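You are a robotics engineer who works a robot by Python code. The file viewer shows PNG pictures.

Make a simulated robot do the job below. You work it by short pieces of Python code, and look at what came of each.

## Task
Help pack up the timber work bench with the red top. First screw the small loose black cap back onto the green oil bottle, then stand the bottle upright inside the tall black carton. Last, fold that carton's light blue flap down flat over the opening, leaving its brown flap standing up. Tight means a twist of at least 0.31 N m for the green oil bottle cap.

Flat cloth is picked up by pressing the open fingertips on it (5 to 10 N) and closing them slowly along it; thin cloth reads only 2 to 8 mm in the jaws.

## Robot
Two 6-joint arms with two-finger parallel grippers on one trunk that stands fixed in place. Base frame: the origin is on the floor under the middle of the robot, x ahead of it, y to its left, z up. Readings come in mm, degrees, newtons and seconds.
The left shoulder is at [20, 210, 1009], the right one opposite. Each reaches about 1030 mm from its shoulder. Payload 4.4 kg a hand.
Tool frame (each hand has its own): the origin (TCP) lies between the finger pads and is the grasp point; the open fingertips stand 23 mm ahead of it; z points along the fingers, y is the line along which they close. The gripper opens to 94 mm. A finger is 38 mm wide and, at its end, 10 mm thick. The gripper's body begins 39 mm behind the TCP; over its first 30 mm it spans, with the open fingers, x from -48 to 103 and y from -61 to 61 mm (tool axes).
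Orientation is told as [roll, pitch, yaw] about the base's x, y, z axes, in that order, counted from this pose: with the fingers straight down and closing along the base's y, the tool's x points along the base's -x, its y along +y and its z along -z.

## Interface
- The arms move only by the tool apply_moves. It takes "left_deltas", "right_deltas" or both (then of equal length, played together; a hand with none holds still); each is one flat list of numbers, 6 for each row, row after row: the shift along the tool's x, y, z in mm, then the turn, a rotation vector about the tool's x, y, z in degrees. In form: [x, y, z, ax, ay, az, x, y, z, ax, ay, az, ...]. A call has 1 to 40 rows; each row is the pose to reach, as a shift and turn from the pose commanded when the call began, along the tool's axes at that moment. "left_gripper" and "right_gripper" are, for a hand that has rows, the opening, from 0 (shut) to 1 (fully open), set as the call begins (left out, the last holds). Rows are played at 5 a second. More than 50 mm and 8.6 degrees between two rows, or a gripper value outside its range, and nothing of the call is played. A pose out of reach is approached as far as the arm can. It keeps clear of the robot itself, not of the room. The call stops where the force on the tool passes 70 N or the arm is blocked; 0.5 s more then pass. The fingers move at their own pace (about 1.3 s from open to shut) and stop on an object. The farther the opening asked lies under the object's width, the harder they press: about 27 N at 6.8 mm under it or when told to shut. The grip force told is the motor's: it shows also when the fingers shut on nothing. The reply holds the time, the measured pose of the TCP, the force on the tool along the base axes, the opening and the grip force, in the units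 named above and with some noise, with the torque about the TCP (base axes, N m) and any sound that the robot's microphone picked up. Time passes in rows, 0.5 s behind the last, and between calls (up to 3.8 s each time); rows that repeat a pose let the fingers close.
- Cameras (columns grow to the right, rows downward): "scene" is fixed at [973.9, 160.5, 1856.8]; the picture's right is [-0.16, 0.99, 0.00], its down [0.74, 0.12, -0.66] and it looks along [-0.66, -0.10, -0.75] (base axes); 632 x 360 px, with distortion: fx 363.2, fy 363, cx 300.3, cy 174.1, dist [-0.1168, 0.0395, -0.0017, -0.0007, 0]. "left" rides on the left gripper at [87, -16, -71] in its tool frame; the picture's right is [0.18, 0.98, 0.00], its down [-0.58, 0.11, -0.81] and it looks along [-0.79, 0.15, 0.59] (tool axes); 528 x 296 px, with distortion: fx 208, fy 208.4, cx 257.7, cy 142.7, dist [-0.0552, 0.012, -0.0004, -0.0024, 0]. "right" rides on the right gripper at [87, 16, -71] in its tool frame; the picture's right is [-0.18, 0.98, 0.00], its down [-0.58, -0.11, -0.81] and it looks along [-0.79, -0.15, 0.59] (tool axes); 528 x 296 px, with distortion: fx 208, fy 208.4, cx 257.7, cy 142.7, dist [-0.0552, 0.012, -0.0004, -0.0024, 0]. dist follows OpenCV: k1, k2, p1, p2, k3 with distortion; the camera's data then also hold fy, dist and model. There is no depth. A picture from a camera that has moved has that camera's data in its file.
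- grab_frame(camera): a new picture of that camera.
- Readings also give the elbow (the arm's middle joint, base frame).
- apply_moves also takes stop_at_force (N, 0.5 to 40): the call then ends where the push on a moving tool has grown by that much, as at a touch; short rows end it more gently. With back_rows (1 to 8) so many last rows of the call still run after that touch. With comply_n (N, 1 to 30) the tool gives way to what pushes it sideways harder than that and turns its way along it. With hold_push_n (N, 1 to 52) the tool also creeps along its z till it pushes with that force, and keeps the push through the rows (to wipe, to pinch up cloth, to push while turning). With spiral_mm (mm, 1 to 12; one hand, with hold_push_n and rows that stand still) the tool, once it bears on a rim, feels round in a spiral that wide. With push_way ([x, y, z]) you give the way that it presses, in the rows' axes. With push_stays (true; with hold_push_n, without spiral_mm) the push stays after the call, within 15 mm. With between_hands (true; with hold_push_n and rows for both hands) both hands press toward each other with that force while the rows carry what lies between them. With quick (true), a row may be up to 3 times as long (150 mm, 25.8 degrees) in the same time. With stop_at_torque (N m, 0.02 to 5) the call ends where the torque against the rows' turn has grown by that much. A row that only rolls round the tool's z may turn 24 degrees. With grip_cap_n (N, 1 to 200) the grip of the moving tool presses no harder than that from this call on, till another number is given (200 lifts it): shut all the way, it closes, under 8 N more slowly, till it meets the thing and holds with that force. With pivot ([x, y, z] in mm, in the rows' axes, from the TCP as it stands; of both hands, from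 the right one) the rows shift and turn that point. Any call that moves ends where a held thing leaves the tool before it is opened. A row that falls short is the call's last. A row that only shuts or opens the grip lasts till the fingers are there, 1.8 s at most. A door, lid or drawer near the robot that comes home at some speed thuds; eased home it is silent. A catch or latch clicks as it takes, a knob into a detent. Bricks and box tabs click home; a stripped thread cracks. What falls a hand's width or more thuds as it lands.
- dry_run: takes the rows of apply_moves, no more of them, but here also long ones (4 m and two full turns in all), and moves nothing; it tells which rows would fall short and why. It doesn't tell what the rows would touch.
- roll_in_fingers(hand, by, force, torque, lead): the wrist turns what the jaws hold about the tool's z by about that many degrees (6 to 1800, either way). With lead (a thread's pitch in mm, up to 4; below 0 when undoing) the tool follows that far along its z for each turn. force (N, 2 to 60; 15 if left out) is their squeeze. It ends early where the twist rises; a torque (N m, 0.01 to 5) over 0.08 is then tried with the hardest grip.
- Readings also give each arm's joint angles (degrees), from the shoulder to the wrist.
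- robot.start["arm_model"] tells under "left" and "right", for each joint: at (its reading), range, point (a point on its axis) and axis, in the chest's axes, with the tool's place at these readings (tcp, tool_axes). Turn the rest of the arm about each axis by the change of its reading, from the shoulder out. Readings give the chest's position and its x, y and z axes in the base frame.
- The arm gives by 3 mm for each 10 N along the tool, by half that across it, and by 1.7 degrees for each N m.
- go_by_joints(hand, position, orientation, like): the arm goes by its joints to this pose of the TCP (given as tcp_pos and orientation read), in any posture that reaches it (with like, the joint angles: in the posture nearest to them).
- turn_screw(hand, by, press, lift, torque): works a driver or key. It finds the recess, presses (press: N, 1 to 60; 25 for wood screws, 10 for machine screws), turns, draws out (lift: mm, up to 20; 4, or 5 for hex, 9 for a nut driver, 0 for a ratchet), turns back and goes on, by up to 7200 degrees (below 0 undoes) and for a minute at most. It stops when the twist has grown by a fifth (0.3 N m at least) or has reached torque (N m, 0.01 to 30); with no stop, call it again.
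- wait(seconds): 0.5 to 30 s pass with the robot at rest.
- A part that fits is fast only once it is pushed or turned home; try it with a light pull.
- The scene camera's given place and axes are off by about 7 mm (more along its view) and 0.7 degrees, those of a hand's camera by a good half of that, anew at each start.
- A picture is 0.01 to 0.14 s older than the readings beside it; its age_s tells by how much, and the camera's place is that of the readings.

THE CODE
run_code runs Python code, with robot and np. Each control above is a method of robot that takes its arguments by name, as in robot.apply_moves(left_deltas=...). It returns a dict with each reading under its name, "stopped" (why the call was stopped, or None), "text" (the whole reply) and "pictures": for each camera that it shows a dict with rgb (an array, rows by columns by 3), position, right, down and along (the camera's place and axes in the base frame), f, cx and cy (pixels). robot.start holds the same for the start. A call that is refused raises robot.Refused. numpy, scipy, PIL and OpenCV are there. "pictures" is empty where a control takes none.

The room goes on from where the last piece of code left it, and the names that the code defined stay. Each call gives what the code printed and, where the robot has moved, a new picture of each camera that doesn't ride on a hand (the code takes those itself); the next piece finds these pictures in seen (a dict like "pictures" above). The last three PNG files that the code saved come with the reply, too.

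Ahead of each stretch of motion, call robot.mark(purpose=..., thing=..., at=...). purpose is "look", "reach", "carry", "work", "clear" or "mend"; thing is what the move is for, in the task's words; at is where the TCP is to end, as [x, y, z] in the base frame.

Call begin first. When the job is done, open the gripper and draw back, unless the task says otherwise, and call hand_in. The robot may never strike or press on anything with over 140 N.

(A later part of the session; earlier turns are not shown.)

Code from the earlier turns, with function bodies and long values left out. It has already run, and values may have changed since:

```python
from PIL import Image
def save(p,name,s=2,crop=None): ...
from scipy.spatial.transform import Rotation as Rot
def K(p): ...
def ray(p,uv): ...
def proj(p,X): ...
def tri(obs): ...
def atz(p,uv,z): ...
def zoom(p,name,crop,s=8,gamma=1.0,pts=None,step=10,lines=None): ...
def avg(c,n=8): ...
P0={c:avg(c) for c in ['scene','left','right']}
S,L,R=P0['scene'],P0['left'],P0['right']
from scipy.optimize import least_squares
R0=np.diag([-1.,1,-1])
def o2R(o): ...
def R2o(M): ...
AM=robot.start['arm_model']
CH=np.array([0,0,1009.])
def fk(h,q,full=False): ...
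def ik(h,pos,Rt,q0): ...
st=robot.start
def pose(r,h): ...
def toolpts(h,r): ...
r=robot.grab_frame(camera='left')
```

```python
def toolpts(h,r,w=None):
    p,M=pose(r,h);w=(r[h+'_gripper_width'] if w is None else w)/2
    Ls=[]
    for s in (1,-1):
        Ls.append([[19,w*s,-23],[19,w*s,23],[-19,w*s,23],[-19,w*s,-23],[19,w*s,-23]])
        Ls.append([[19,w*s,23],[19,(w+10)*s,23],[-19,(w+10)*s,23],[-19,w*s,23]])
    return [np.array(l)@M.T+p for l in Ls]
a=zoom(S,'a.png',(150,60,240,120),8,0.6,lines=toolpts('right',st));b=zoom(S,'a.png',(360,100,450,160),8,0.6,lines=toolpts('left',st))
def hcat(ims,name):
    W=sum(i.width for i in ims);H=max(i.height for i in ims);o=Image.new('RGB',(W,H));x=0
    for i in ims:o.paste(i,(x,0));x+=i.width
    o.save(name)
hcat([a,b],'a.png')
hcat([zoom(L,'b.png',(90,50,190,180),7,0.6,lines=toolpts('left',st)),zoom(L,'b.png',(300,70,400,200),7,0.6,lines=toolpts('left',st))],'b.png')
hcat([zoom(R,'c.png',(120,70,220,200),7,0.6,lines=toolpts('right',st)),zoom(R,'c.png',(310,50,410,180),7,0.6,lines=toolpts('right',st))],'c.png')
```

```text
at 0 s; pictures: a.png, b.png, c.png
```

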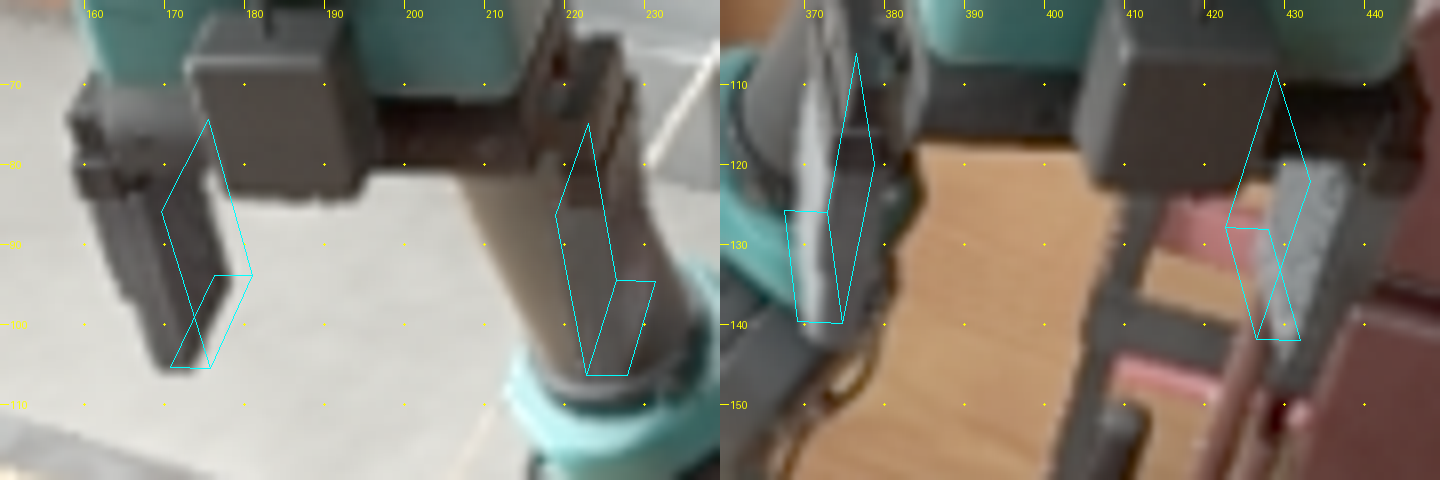

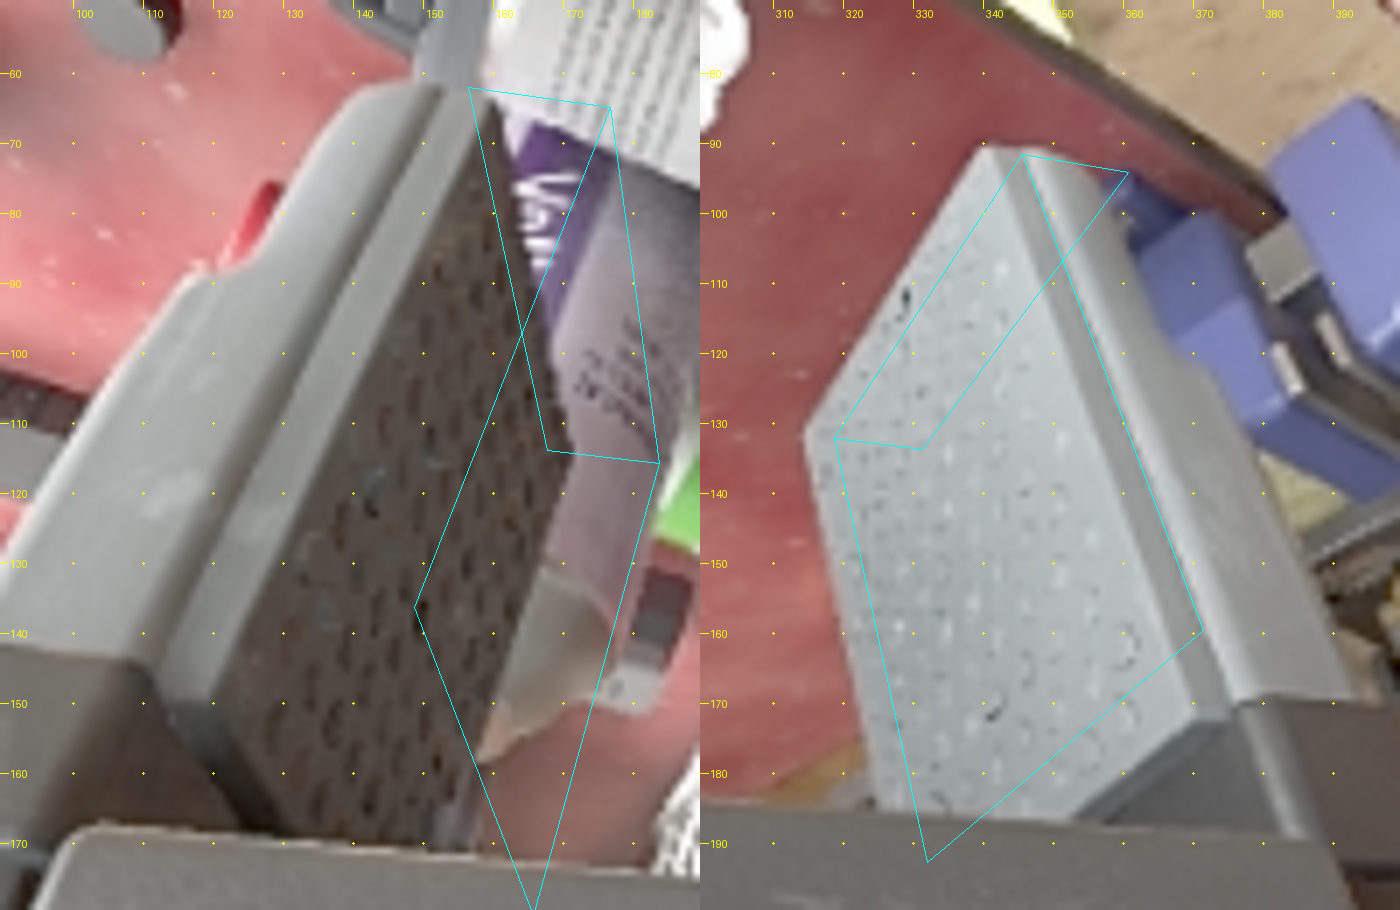

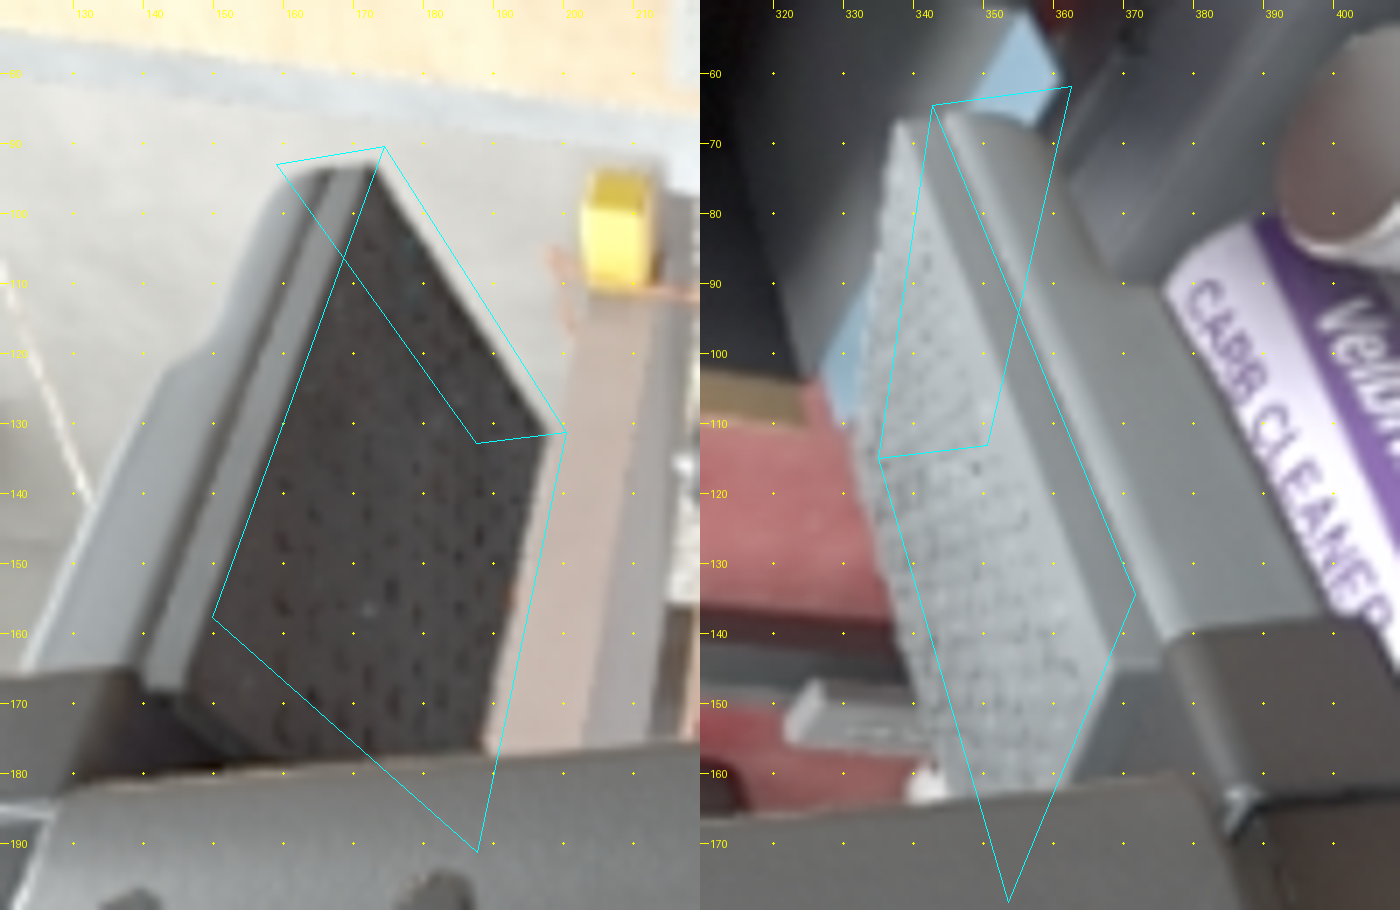

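```python
for c in P0: P0[c]['cam']=c
CAL={c:np.zeros(6) for c in P0}
def cor(p,cal=None):
    x=(cal or CAL)[p['cam']];B=np.array([p['right'],p['down'],p['along']]).T
    q=dict(p);q['position']=p['position']+B@x[:3];B=B@Rot.from_rotvec(np.radians(x[3:])).as_matrix()
    q['right'],q['down'],q['along']=B.T;return q
def tp(h,r,x):
    p,M=pose(r,h);return p+M@np.array(x,float)
# tool pose from camera data (nominal mounting)
CM={}
for h in ['left','right']:
    p,M=pose(st,h);q=P0[h];B=np.array([q['right'],q['down'],q['along']]).T
    CM[h]=(M.T@(q['position']-p),M.T@B);print(CM[h])
```

```text
(array([ 86.6852497 , -18.08332385, -70.75140199]), array([[ 0.18497133, -0.57974385, -0.79360894],
       [ 0.98273315,  0.10607764,  0.15161674],
       [-0.00372284, -0.80788939,  0.58938601]]))
(array([ 87.37756392,  15.3767722 , -72.04676398]), array([[-0.18402615, -0.58126984, -0.79259062],
       [ 0.98286713, -0.10579652, -0.15063137],
       [ 0.00373087, -0.80677421,  0.5907778 ]]))
at 0 s; pictures: none, as the robot has not moved
```

```python
hcat([zoom(S,'a.png',(195,190,285,300),9,0.5),zoom(S,'a.png',(320,185,365,250),14,0.7,step=5)],'a.png')
zoom(R,'b.png',(235,0,375,140),8,0.5)
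zoom(L,'c.png',(140,0,340,140),7,0.55)
```

```text
at 0 s; pictures: a.png, b.png, c.png
```

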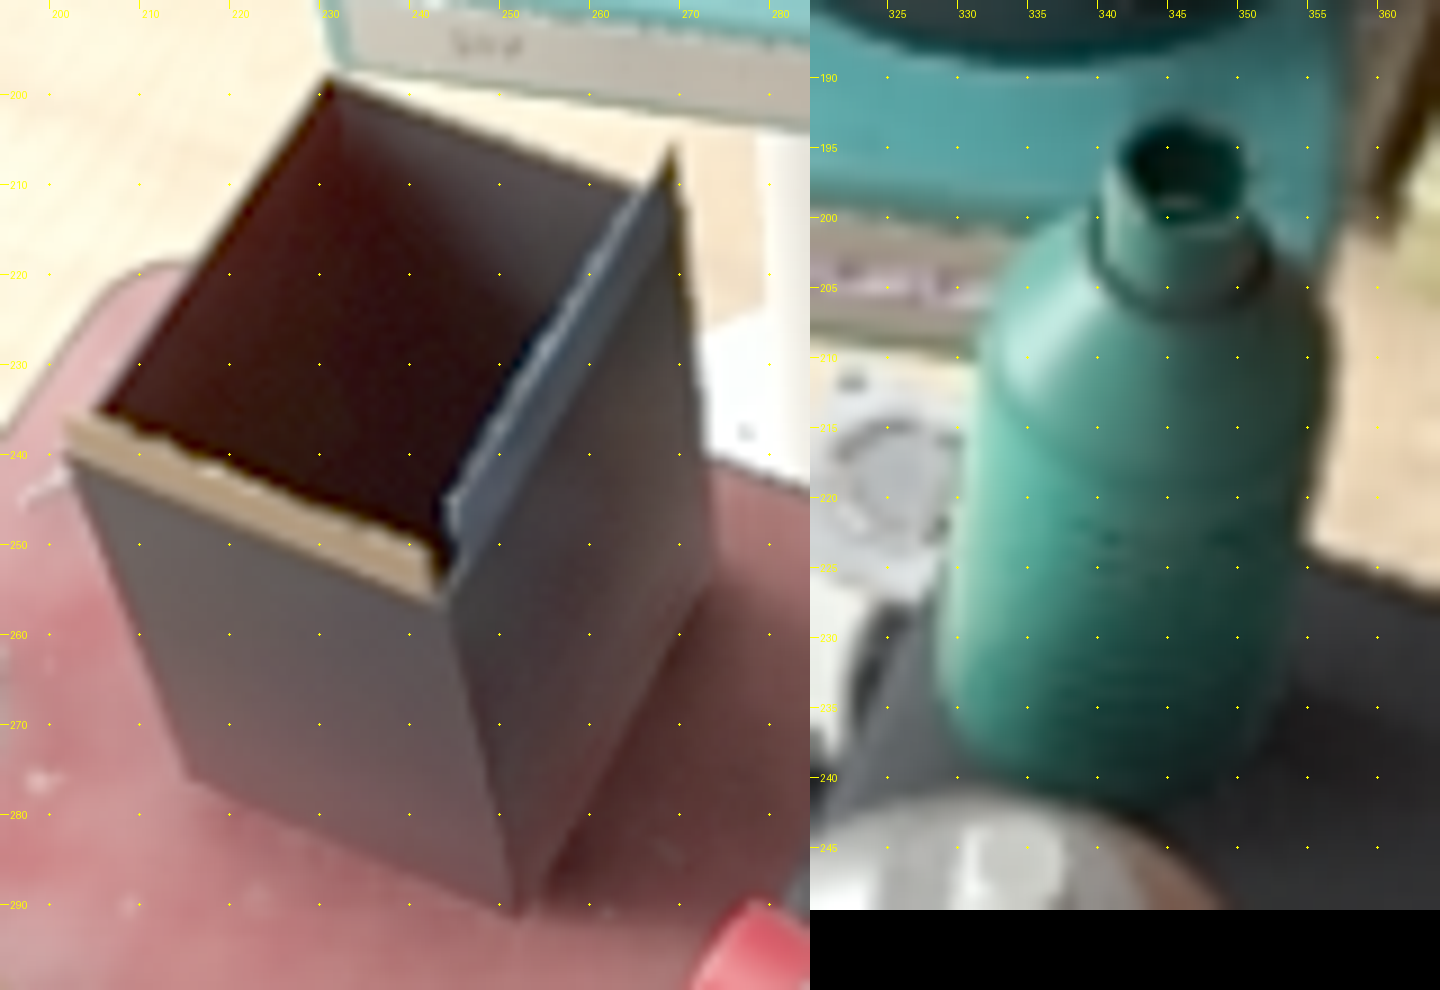

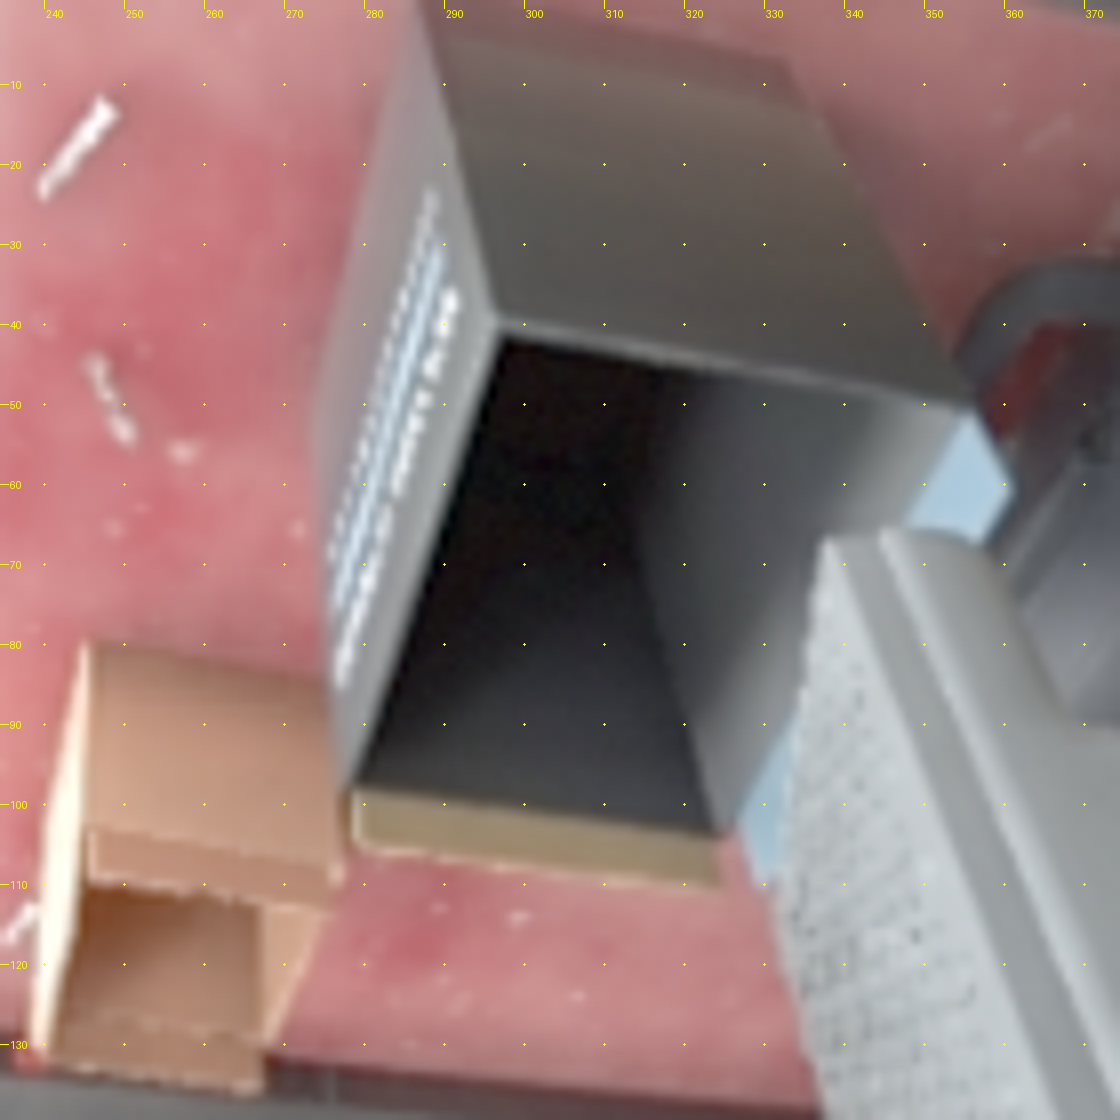

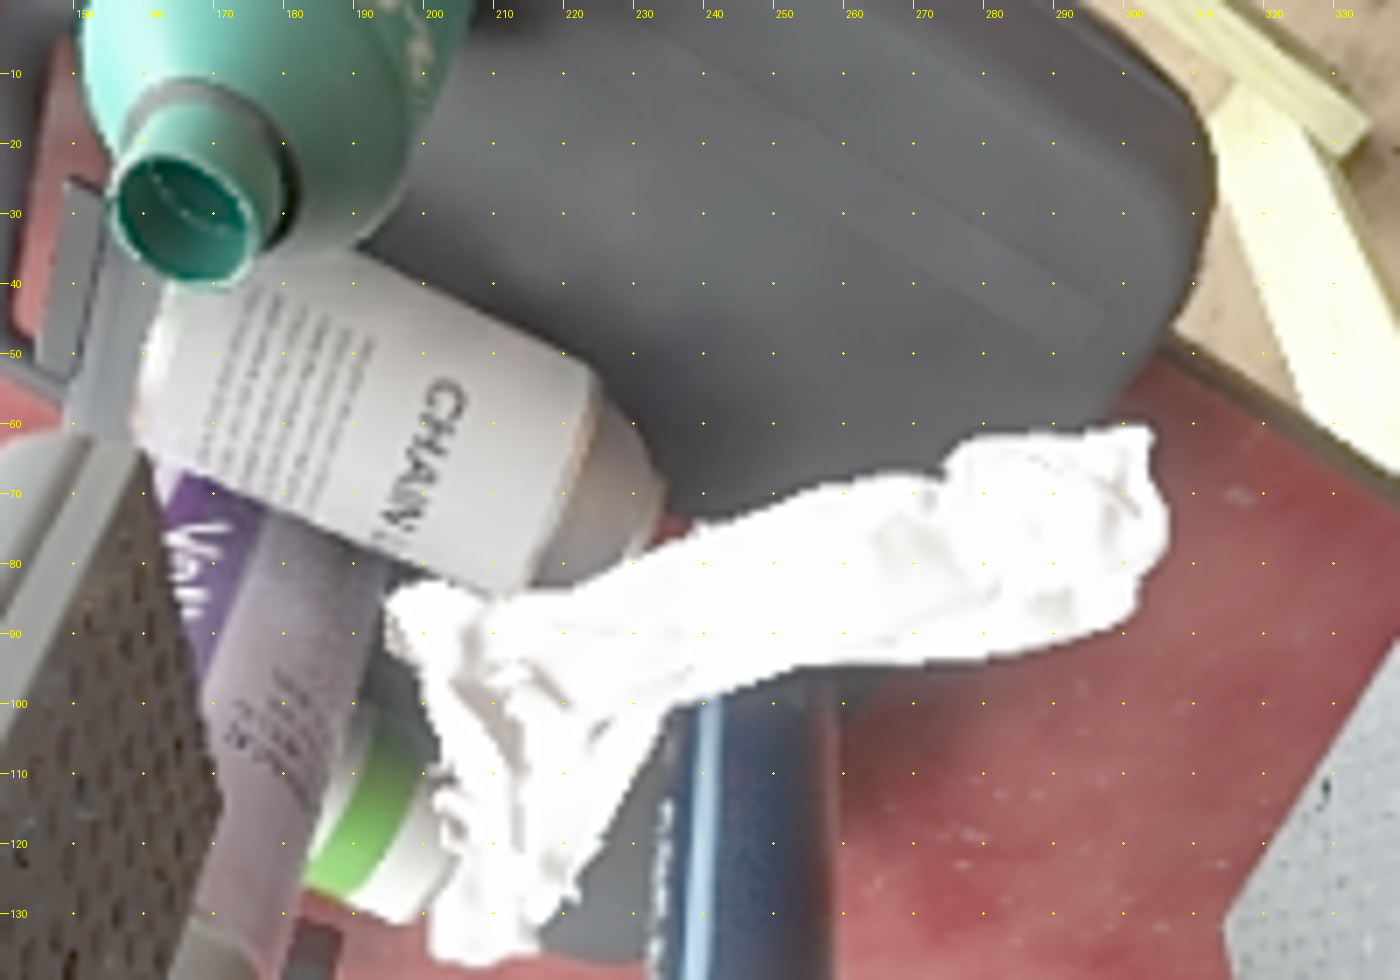

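```python
def camtool(p):
    h=p['cam'];t,Bt=CM[h];B=np.array([p['right'],p['down'],p['along']]).T
    M=B@Bt.T;return p['position']-M@t,M
for h,s in (('left',-1),('right',1)): CM[h]=(np.array([87,16*s,-71.]),CM[h][1])
PADS={'left':[((19,-47,23),(159.3,63.5)),((-19,-47,23),(171.3,114.5)),((19,-47,None),(119.5,151.5)),((19,47,23),(339.5,90.5)),((-19,47,23),(314.3,131.5)),((19,47,None),(369.5,172))],
'right':[((19,-47,23),(172.8,92.7)),((-19,-47,23),(197.8,131.3)),((19,-47,None),(145.5,168)),((19,47,23),(337.5,66.7)),((-19,47,23),(331.2,115)),((19,47,None),(369,145))]}
KNOWN=[(S,tp('right',st,(19,-47,23)),(178.3,95)),(S,tp('right',st,(-19,-47,23)),(173,106.3)),(S,tp('left',st,(19,47,23)),(426.5,131.5)),(S,tp('left',st,(-19,47,23)),(430.3,145.5)),(S,tp('left',st,(-19,-47,23)),(376.5,143))]
OBS={'neck':[(S,(345.9,196.7)),(L,(165.5,30.7)),(R,(490,60.5))],
'cap':[(S,(238.6,323)),(L,(106.8,52.6))],
'nr':[(S,(231,197.7)),(R,(296.3,39.3))],
'fr':[(S,(201.7,240.3)),(R,(277.5,98.5))],
'fl':[(S,(243.5,257)),(R,(325.5,104.5)),(L,(57.5,62))],
'nl':[(S,(269.8,212)),(R,(356.5,50.5))],
'bn':[(S,(269.3,205)),(R,(361.3,61))],
'bf':[(S,(244.5,245)),(L,(47.5,67)),(R,(330,111))],
'brr':[(S,(202,235.5)),(R,(279,105))],
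'brl':[(S,(242.5,251)),(R,(324.5,110.5))],
'nlb':[(S,(274,253)),(R,(333,7.5))],
'flb':[(S,(252.3,291.5)),(L,(105.5,15))],
'frb':[(S,(215.3,276)),(R,(273.5,50))],
'spot':[(S,(198.8,276.3)),(R,(257.3,56))],
'spray':[(S,(334,246)),(R,(433,167))],
'redcap':[(S,(278,298)),(L,(128,80))],
}
WT={'redcap':3,'spray':2,'frb':2,'bf':1.5}
def BA(verbose=True):
    global CAL,X
    names=list(OBS);x0=np.r_[np.zeros(18),-26,19,23,0,np.concatenate([tri(OBS[n])[0] for n in names])]
    def f(x,pr=False):
        cal={'scene':x[:6],'left':x[6:12],'right':x[12:18]};res=[]
        res+=list(x[:6]/[4,4,7,.45,.45,.45])+list(x[6:12]/[2.4,2.4,4,.27,.27,.27])+list(x[12:18]/[2.4,2.4,4,.27,.27,.27])
        res+=[(x[19]-19)/.5,(x[20]-23)/.5,x[21]/.3]
        for h in PADS:
            p,M=camtool(P0[h]);q=cor(P0[h],cal)
            for t,uv in PADS[h]:
                t=np.array([np.sign(t[0])*x[19],t[1]+np.sign(t[1])*x[21],x[18] if t[2] is None else x[20]]);e=proj(q,p+M@t)[0]-uv;res+=list(e/.6)
                if pr:print(h,e.round(1),end=' ')
        for p,Xk,uv in KNOWN:
            e=proj(cor(p,cal),Xk)[0]-uv;res+=list(e/.8)
            if pr:print('K',e.round(1),end=' ')
        for i,n in enumerate(names):
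            Xi=x[22+3*i:25+3*i]
            if pr:print('\n',n,Xi.round(1),end=' ')
            for p,uv in OBS[n]:
                e=proj(cor(p,cal),Xi)[0]-uv;res+=list(e/.6/WT.get(n,1))
                if pr:print(e.round(1),end=' ')
        return np.array(res)
    s=least_squares(f,x0,loss='soft_l1');x=s.x
    CAL={'scene':x[:6],'left':x[6:12],'right':x[12:18]};X={n:x[22+3*i:25+3*i] for i,n in enumerate(names)}
    if verbose: f(x,True);print('\n',{k:v.round(2) for k,v in CAL.items()},x[18:22])
BA()
def circ(c,r,z,n=40): return np.array([[c[0]+r*np.cos(a),c[1]+r*np.sin(a),z] for a in np.linspace(0,2*np.pi,n)])
nk=X['neck']
Ls=[circ(nk,11.5,nk[2]),circ(nk,13.5,nk[2]-16),circ(nk,28,nk[2]-45),circ(nk,28,nk[2]-130)]
hcat([zoom(cor(S),'a.png',(320,185,365,250),12,0.7,step=5,lines=Ls),zoom(cor(R),'a.png',(410,0,510,80),9,0.7,lines=Ls)],'a.png')
```

```text
left [0.6 0.1] left [-0.3  0.8] left [-0.  -0.6] left [ 0.2 -0.3] left [-0.3  0. ] left [-0.   0.4] right [-0.1 -0.3] right [ 0.  -0.1] right [-0.1 -0.2] right [0.3 0.4] right [ 0.2 -0.2] right [-0.3  0.4] K [ 0.6 -0.2] K [0.3 0.3] K [-0.7 -0.3] K [-0.5 -0. ] K [0.3 0.2] 
 neck [ 506.1  178.7 1283.3] [ 0.2 -0.2] [-0.1  0.2] [-0.1 -0.3] 
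 cap [ 715.9  -11.9 1068.1] [-0.1 -0.1] [0.1 0. ] 
 nr [ 499.   -69.5 1218.5] [-0.5  0.1] [ 0.3 -0.1] 
 fr [ 613.7  -97.5 1217.2] [-0.2 -0. ] [ 0.2 -0.1] 
 fl [ 636.    -3.4 1219.1] [ 0.1 -0.3] [-0.4  0.6] [ 0.3 -0.2] 
 nl [ 522.2   25.  1219.1] [ 0.4 -0.1] [-0.2  0.1] 
 bn [ 523.7   25.  1245.4] [ 0.1 -0. ] [-0.  0.] 
 bf [ 6.2650e+02 -5.0000e-01  1.2451e+03] [0.3 0.8] [-0.5 -0.1] [ 0.3 -0. ] 
 brr [ 613.3  -94.9 1235.4] [-1. -0.] [ 0.7 -0.2] 
 brl [ 633.7   -6.6 1235.8] [-1.2  0.1] [ 0.9 -0.2] 
 nlb [ 524.1   27.4 1049. ] [ 0.8 -0.2] [-0.5  0.1] 
 flb [ 635.6   -1.3 1054.8] [0.4 0.2] [-0.3 -0. ] 
 frb [ 610.1  -98.1 1050. ] [ 0.6 -0. ] [-0.6  0.2] 
 spot [ 620.1 -136.6 1054.2] [0.1 0. ] [-0.1  0. ] 
 spray [ 664.5  163.9 1352.3] [-0.6  0.3] [ 0.6 -0. ] 
 redcap [ 688.3   73.  1172.1] [-0. -0.] [0. 0.] 
 {'scene': array([-3.31, -2.58, 15.84,  0.33,  0.27, -0.35]), 'left': array([ 3.62, -1.  ,  6.19, -0.07, -0.11,  0.4 ]), 'right': array([ 0.52,  0.69, -2.43,  0.09,  0.28,  0.11])} [-27.70059993  18.31576267  23.0561364    0.06279204]
at 0 s; pictures: a.png
```

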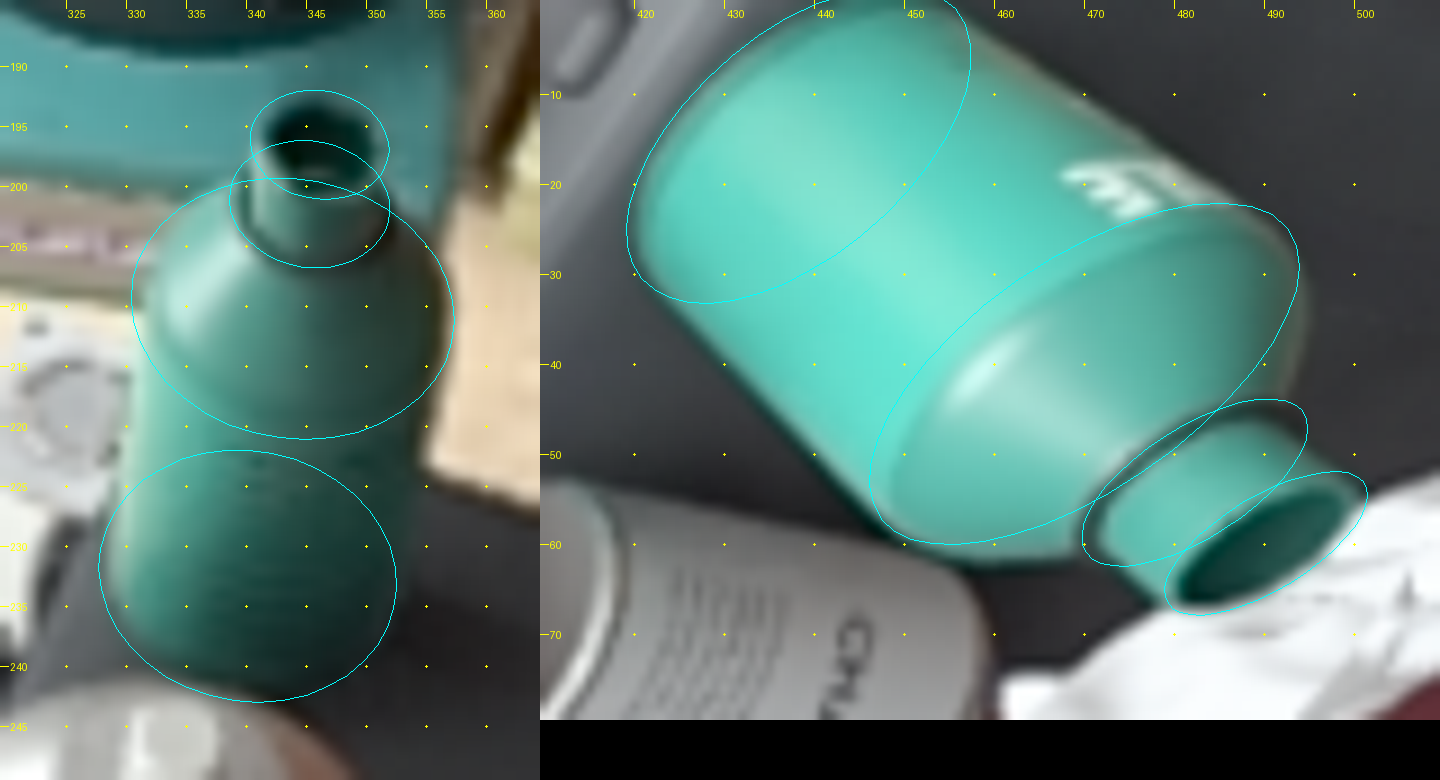

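```python
Sc,Lc,Rc=cor(S),cor(L),cor(R)
def links(h,q):
    pos,Rt,pts=fk(h,q,True)
    m=AM[h]
    # forearm axis and its end
    M=np.eye(3)
    for i in range(4):
        a=np.array(m['axis'][i])
        if np.linalg.norm(a)>.5: M=M@Rot.from_rotvec(a/np.linalg.norm(a)*np.radians(q[i]-m['at'][i])).as_matrix()
    a=M@np.array(m['axis'][4]);fe=pts[4]+a*((pts[5]-pts[4])@a)
    return dict(sh=pts[1],el=pts[3],f0=pts[4],fe=fe,wr=pts[5],fl=pts[6],tcp=pos)
qL,qR=np.array(st['left_joint angles']),np.array(st['right_joint angles'])
Ls=[]
for h,q in (('left',qL),('right',qR)):
    k=links(h,q);Ls.append(np.array(list(k.values())))
    ax=(k['wr']-k['fe']);ax/=np.linalg.norm(ax);u=np.cross(ax,[0,0,1]);u/=np.linalg.norm(u);v=np.cross(ax,u)
    for c in (k['fe'],k['wr']):
        Ls.append(np.array([c+45*(u*np.cos(a)+v*np.sin(a)) for a in np.linspace(0,6.29,40)]))
zoom(Sc,'a.png',(140,0,480,130),4.2,0.6,lines=Ls)
for yaw in (0,76):
  for q0 in (qR,[-30,40,0,40,160,-70,-100]):
    q,e,mg=ik('right',[716,-12,1081],o2R([0,0,yaw]),q0);print(yaw,q,e,mg,{k:v.round() for k,v in links('right',q).items()})
q,e,mg=ik('left',[716,-12,1081],o2R([0,0,0]),qL);print(q,e,mg,{k:v.round() for k,v in links('left',q).items()})
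for n,uv,z in [('case edge',(355,223.5),1145),('case edge',(412,246),1145),('case corner',(325,228),1145),('table edge',(275,241),1052),('table edge',(308,253),1052),('table corner',(210,219),1052),('bbox',(204.5,316),1052),('bbox',(181,351),1052),('latch',(269,334),1120),('handle',(284,287),1105)]:print(n,atz(Sc,uv,z))
print(tri([(Sc,(195.5,299.5)),(Rc,(277,106))]),tri([(Sc,(169,339)),(Rc,(268,130)),(Lc,(49,91))]))
```

```text
0 [-26.4  49.7   0.   66.3 -18.6  74.1  33.1] 0.0 40.9 {'sh': array([  20., -210., 1009.]), 'el': array([ 363., -143., 1322.]), 'f0': array([ 475.,  -85., 1327.]), 'fe': array([ 677.,   47., 1258.]), 'wr': array([ 716.,  -12., 1258.]), 'fl': array([ 716.,  -12., 1188.]), 'tcp': array([ 716.,  -12., 1081.])}
0 [ -16.2   50.5    0.    57.8  160.3  -78.2 -158.7] 0.0 3.7 {'sh': array([  20., -210., 1009.]), 'el': array([ 391., -199., 1296.]), 'f0': array([ 512., -167., 1309.]), 'fe': array([ 742.,  -77., 1258.]), 'wr': array([ 716.,  -11., 1258.]), 'fl': array([ 716.,  -12., 1188.]), 'tcp': array([ 716.,  -12., 1081.])}
76 [-26.4  49.7   0.   66.3 -18.6  74.1 -42.9] 0.0 40.9 {'sh': array([  20., -210., 1009.]), 'el': array([ 363., -143., 1322.]), 'f0': array([ 475.,  -85., 1327.]), 'fe': array([ 677.,   47., 1258.]), 'wr': array([ 716.,  -12., 1258.]), 'fl': array([ 716.,  -12., 1188.]), 'tcp': array([ 716.,  -12., 1081.])}
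76 [ -16.2   50.5    0.    57.8  160.3  -78.2 -234.7] 0.0 -62.7 {'sh': array([  20., -210., 1009.]), 'el': array([ 391., -199., 1296.]), 'f0': array([ 512., -167., 1309.]), 'fe': array([ 742.,  -77., 1258.]), 'wr': array([ 716.,  -11., 1258.]), 'fl': array([ 716.,  -12., 1188.]), 'tcp': array([ 716.,  -12., 1081.])}
[-28.   51.3   0.   64.1 -18.3  75.   34.4] 0.0 40.0 {'sh': array([  20.,  210., 1009.]), 'el': array([ 365.,  127., 1316.]), 'f0': array([ 475.,   67., 1324.]), 'fe': array([ 676.,  -70., 1259.]), 'wr': array([ 716.,  -12., 1259.]), 'fl': array([ 716.,  -12., 1189.]), 'tcp': array([ 716.,  -12., 1082.])}
case edge [ 471.   211.2 1145. ]
case edge [ 512.2  342.4 1145. ]
case corner [ 494.5  143.5 1145. ]
table edge [ 492.2   21.4 1052. ]
table edge [ 512.7  108.9 1052. ]
table corner [ 455. -163. 1052.]
bbox [ 709.2  -93.8 1052. ]
bbox [ 791.  -119.2 1052. ]
latch [ 743.4   63.9 1120. ]
handle [ 634.2   72.9 1105. ]
(array([ 707.7,  -94.5, 1140.3]), [array([ 0.2, -0. ]), array([-0.2,  0.1])]) (array([ 793.8, -119.3, 1144.3]), [array([-0.7, -0.4]), array([ 0.2, -0.1]), array([0.7, 0.1])])
at 0 s; pictures: a.png
```

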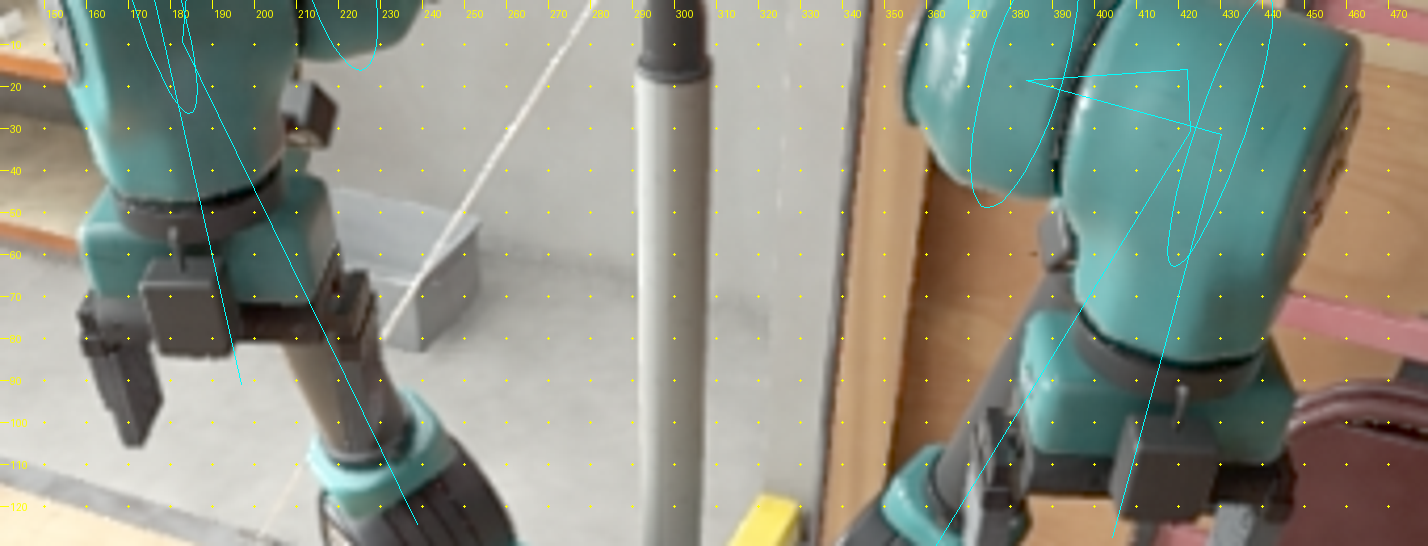

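```python
def cyl(a,b,r0,r1=None,n=24,m=None):
    a=np.array(a,float);b=np.array(b,float);r1=r0 if r1 is None else r1
    d=(b-a)/np.linalg.norm(b-a);u=np.cross(d,[0.01,0.02,1]) if abs(d[2])<.9 else np.cross(d,[1,0,0]);u/=np.linalg.norm(u);v=np.cross(d,u)
    m=m or max(2,int(np.linalg.norm(b-a)/8))
    return [np.array([a+(b-a)*t+(r0+(r1-r0)*t)*(u*np.cos(x)+v*np.sin(x)) for x in np.linspace(0,2*np.pi,n)]) for t in np.linspace(0,1,m)]
a0=atz(Sc,(274.5,296.5),1187);a1=atz(Sc,(283.5,302.5),1187);a2=atz(Sc,(296.5,311),1187);a3=atz(Sc,(352,347),1187)
print(a0,a1,a2,a3)
c0=tri([(Rc,(405,69)),(Lc,(168,45))]);print(c0)
c0=atz(Rc,(405,69),1181);c1=atz(Lc,(217,68),1181);print(c0,c1)
g=tri([(Sc,(431.5,262)),(Rc,(512,176))]);print(g)
def objs(m=None):
    return dict(lying=cyl(a0,a1,15,m=m)+cyl(a1,a2,15,32,m=m)+cyl(a2,a3,32,m=m),
     spray=cyl([664.5,164,1155],[664.5,164,1305],33,m=m)+cyl([664.5,164,1305],[664.5,164,1337],33,15,m=m)+cyl([664.5,164,1337],[664.5,164,1353],6,m=m),
     chain=cyl(c0,c1,26,m=m),grease=cyl([g[0][0],g[0][1],1155],g[0],28,m=m))
Ls=sum(objs(2).values(),[])
zoom(Sc,'a.png',(240,180,480,360),5,0.6,lines=Ls)
hcat([zoom(Lc,'b.png',(100,0,280,180),4,0.6,lines=Ls),zoom(Rc,'b.png',(328,0,528,190),4,0.6,lines=Ls)],'b.png')
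```

```text
[ 692.5   67.8 1187. ] [ 701.4   86.8 1187. ] [ 713.7  113.6 1187. ] [ 763.2  220.2 1187. ]
(array([ 590.5,  152.4, 1177.2]), [array([ 0. , -0.2]), array([-0. ,  0.2])])
[ 588.1  149.5 1181. ] [ 609.1  235.7 1181. ]
(array([ 681.8,  308.9, 1369.2]), [array([-1.3,  1.1]), array([2.2, 0.3])])
at 0 s; pictures: a.png, b.png
```

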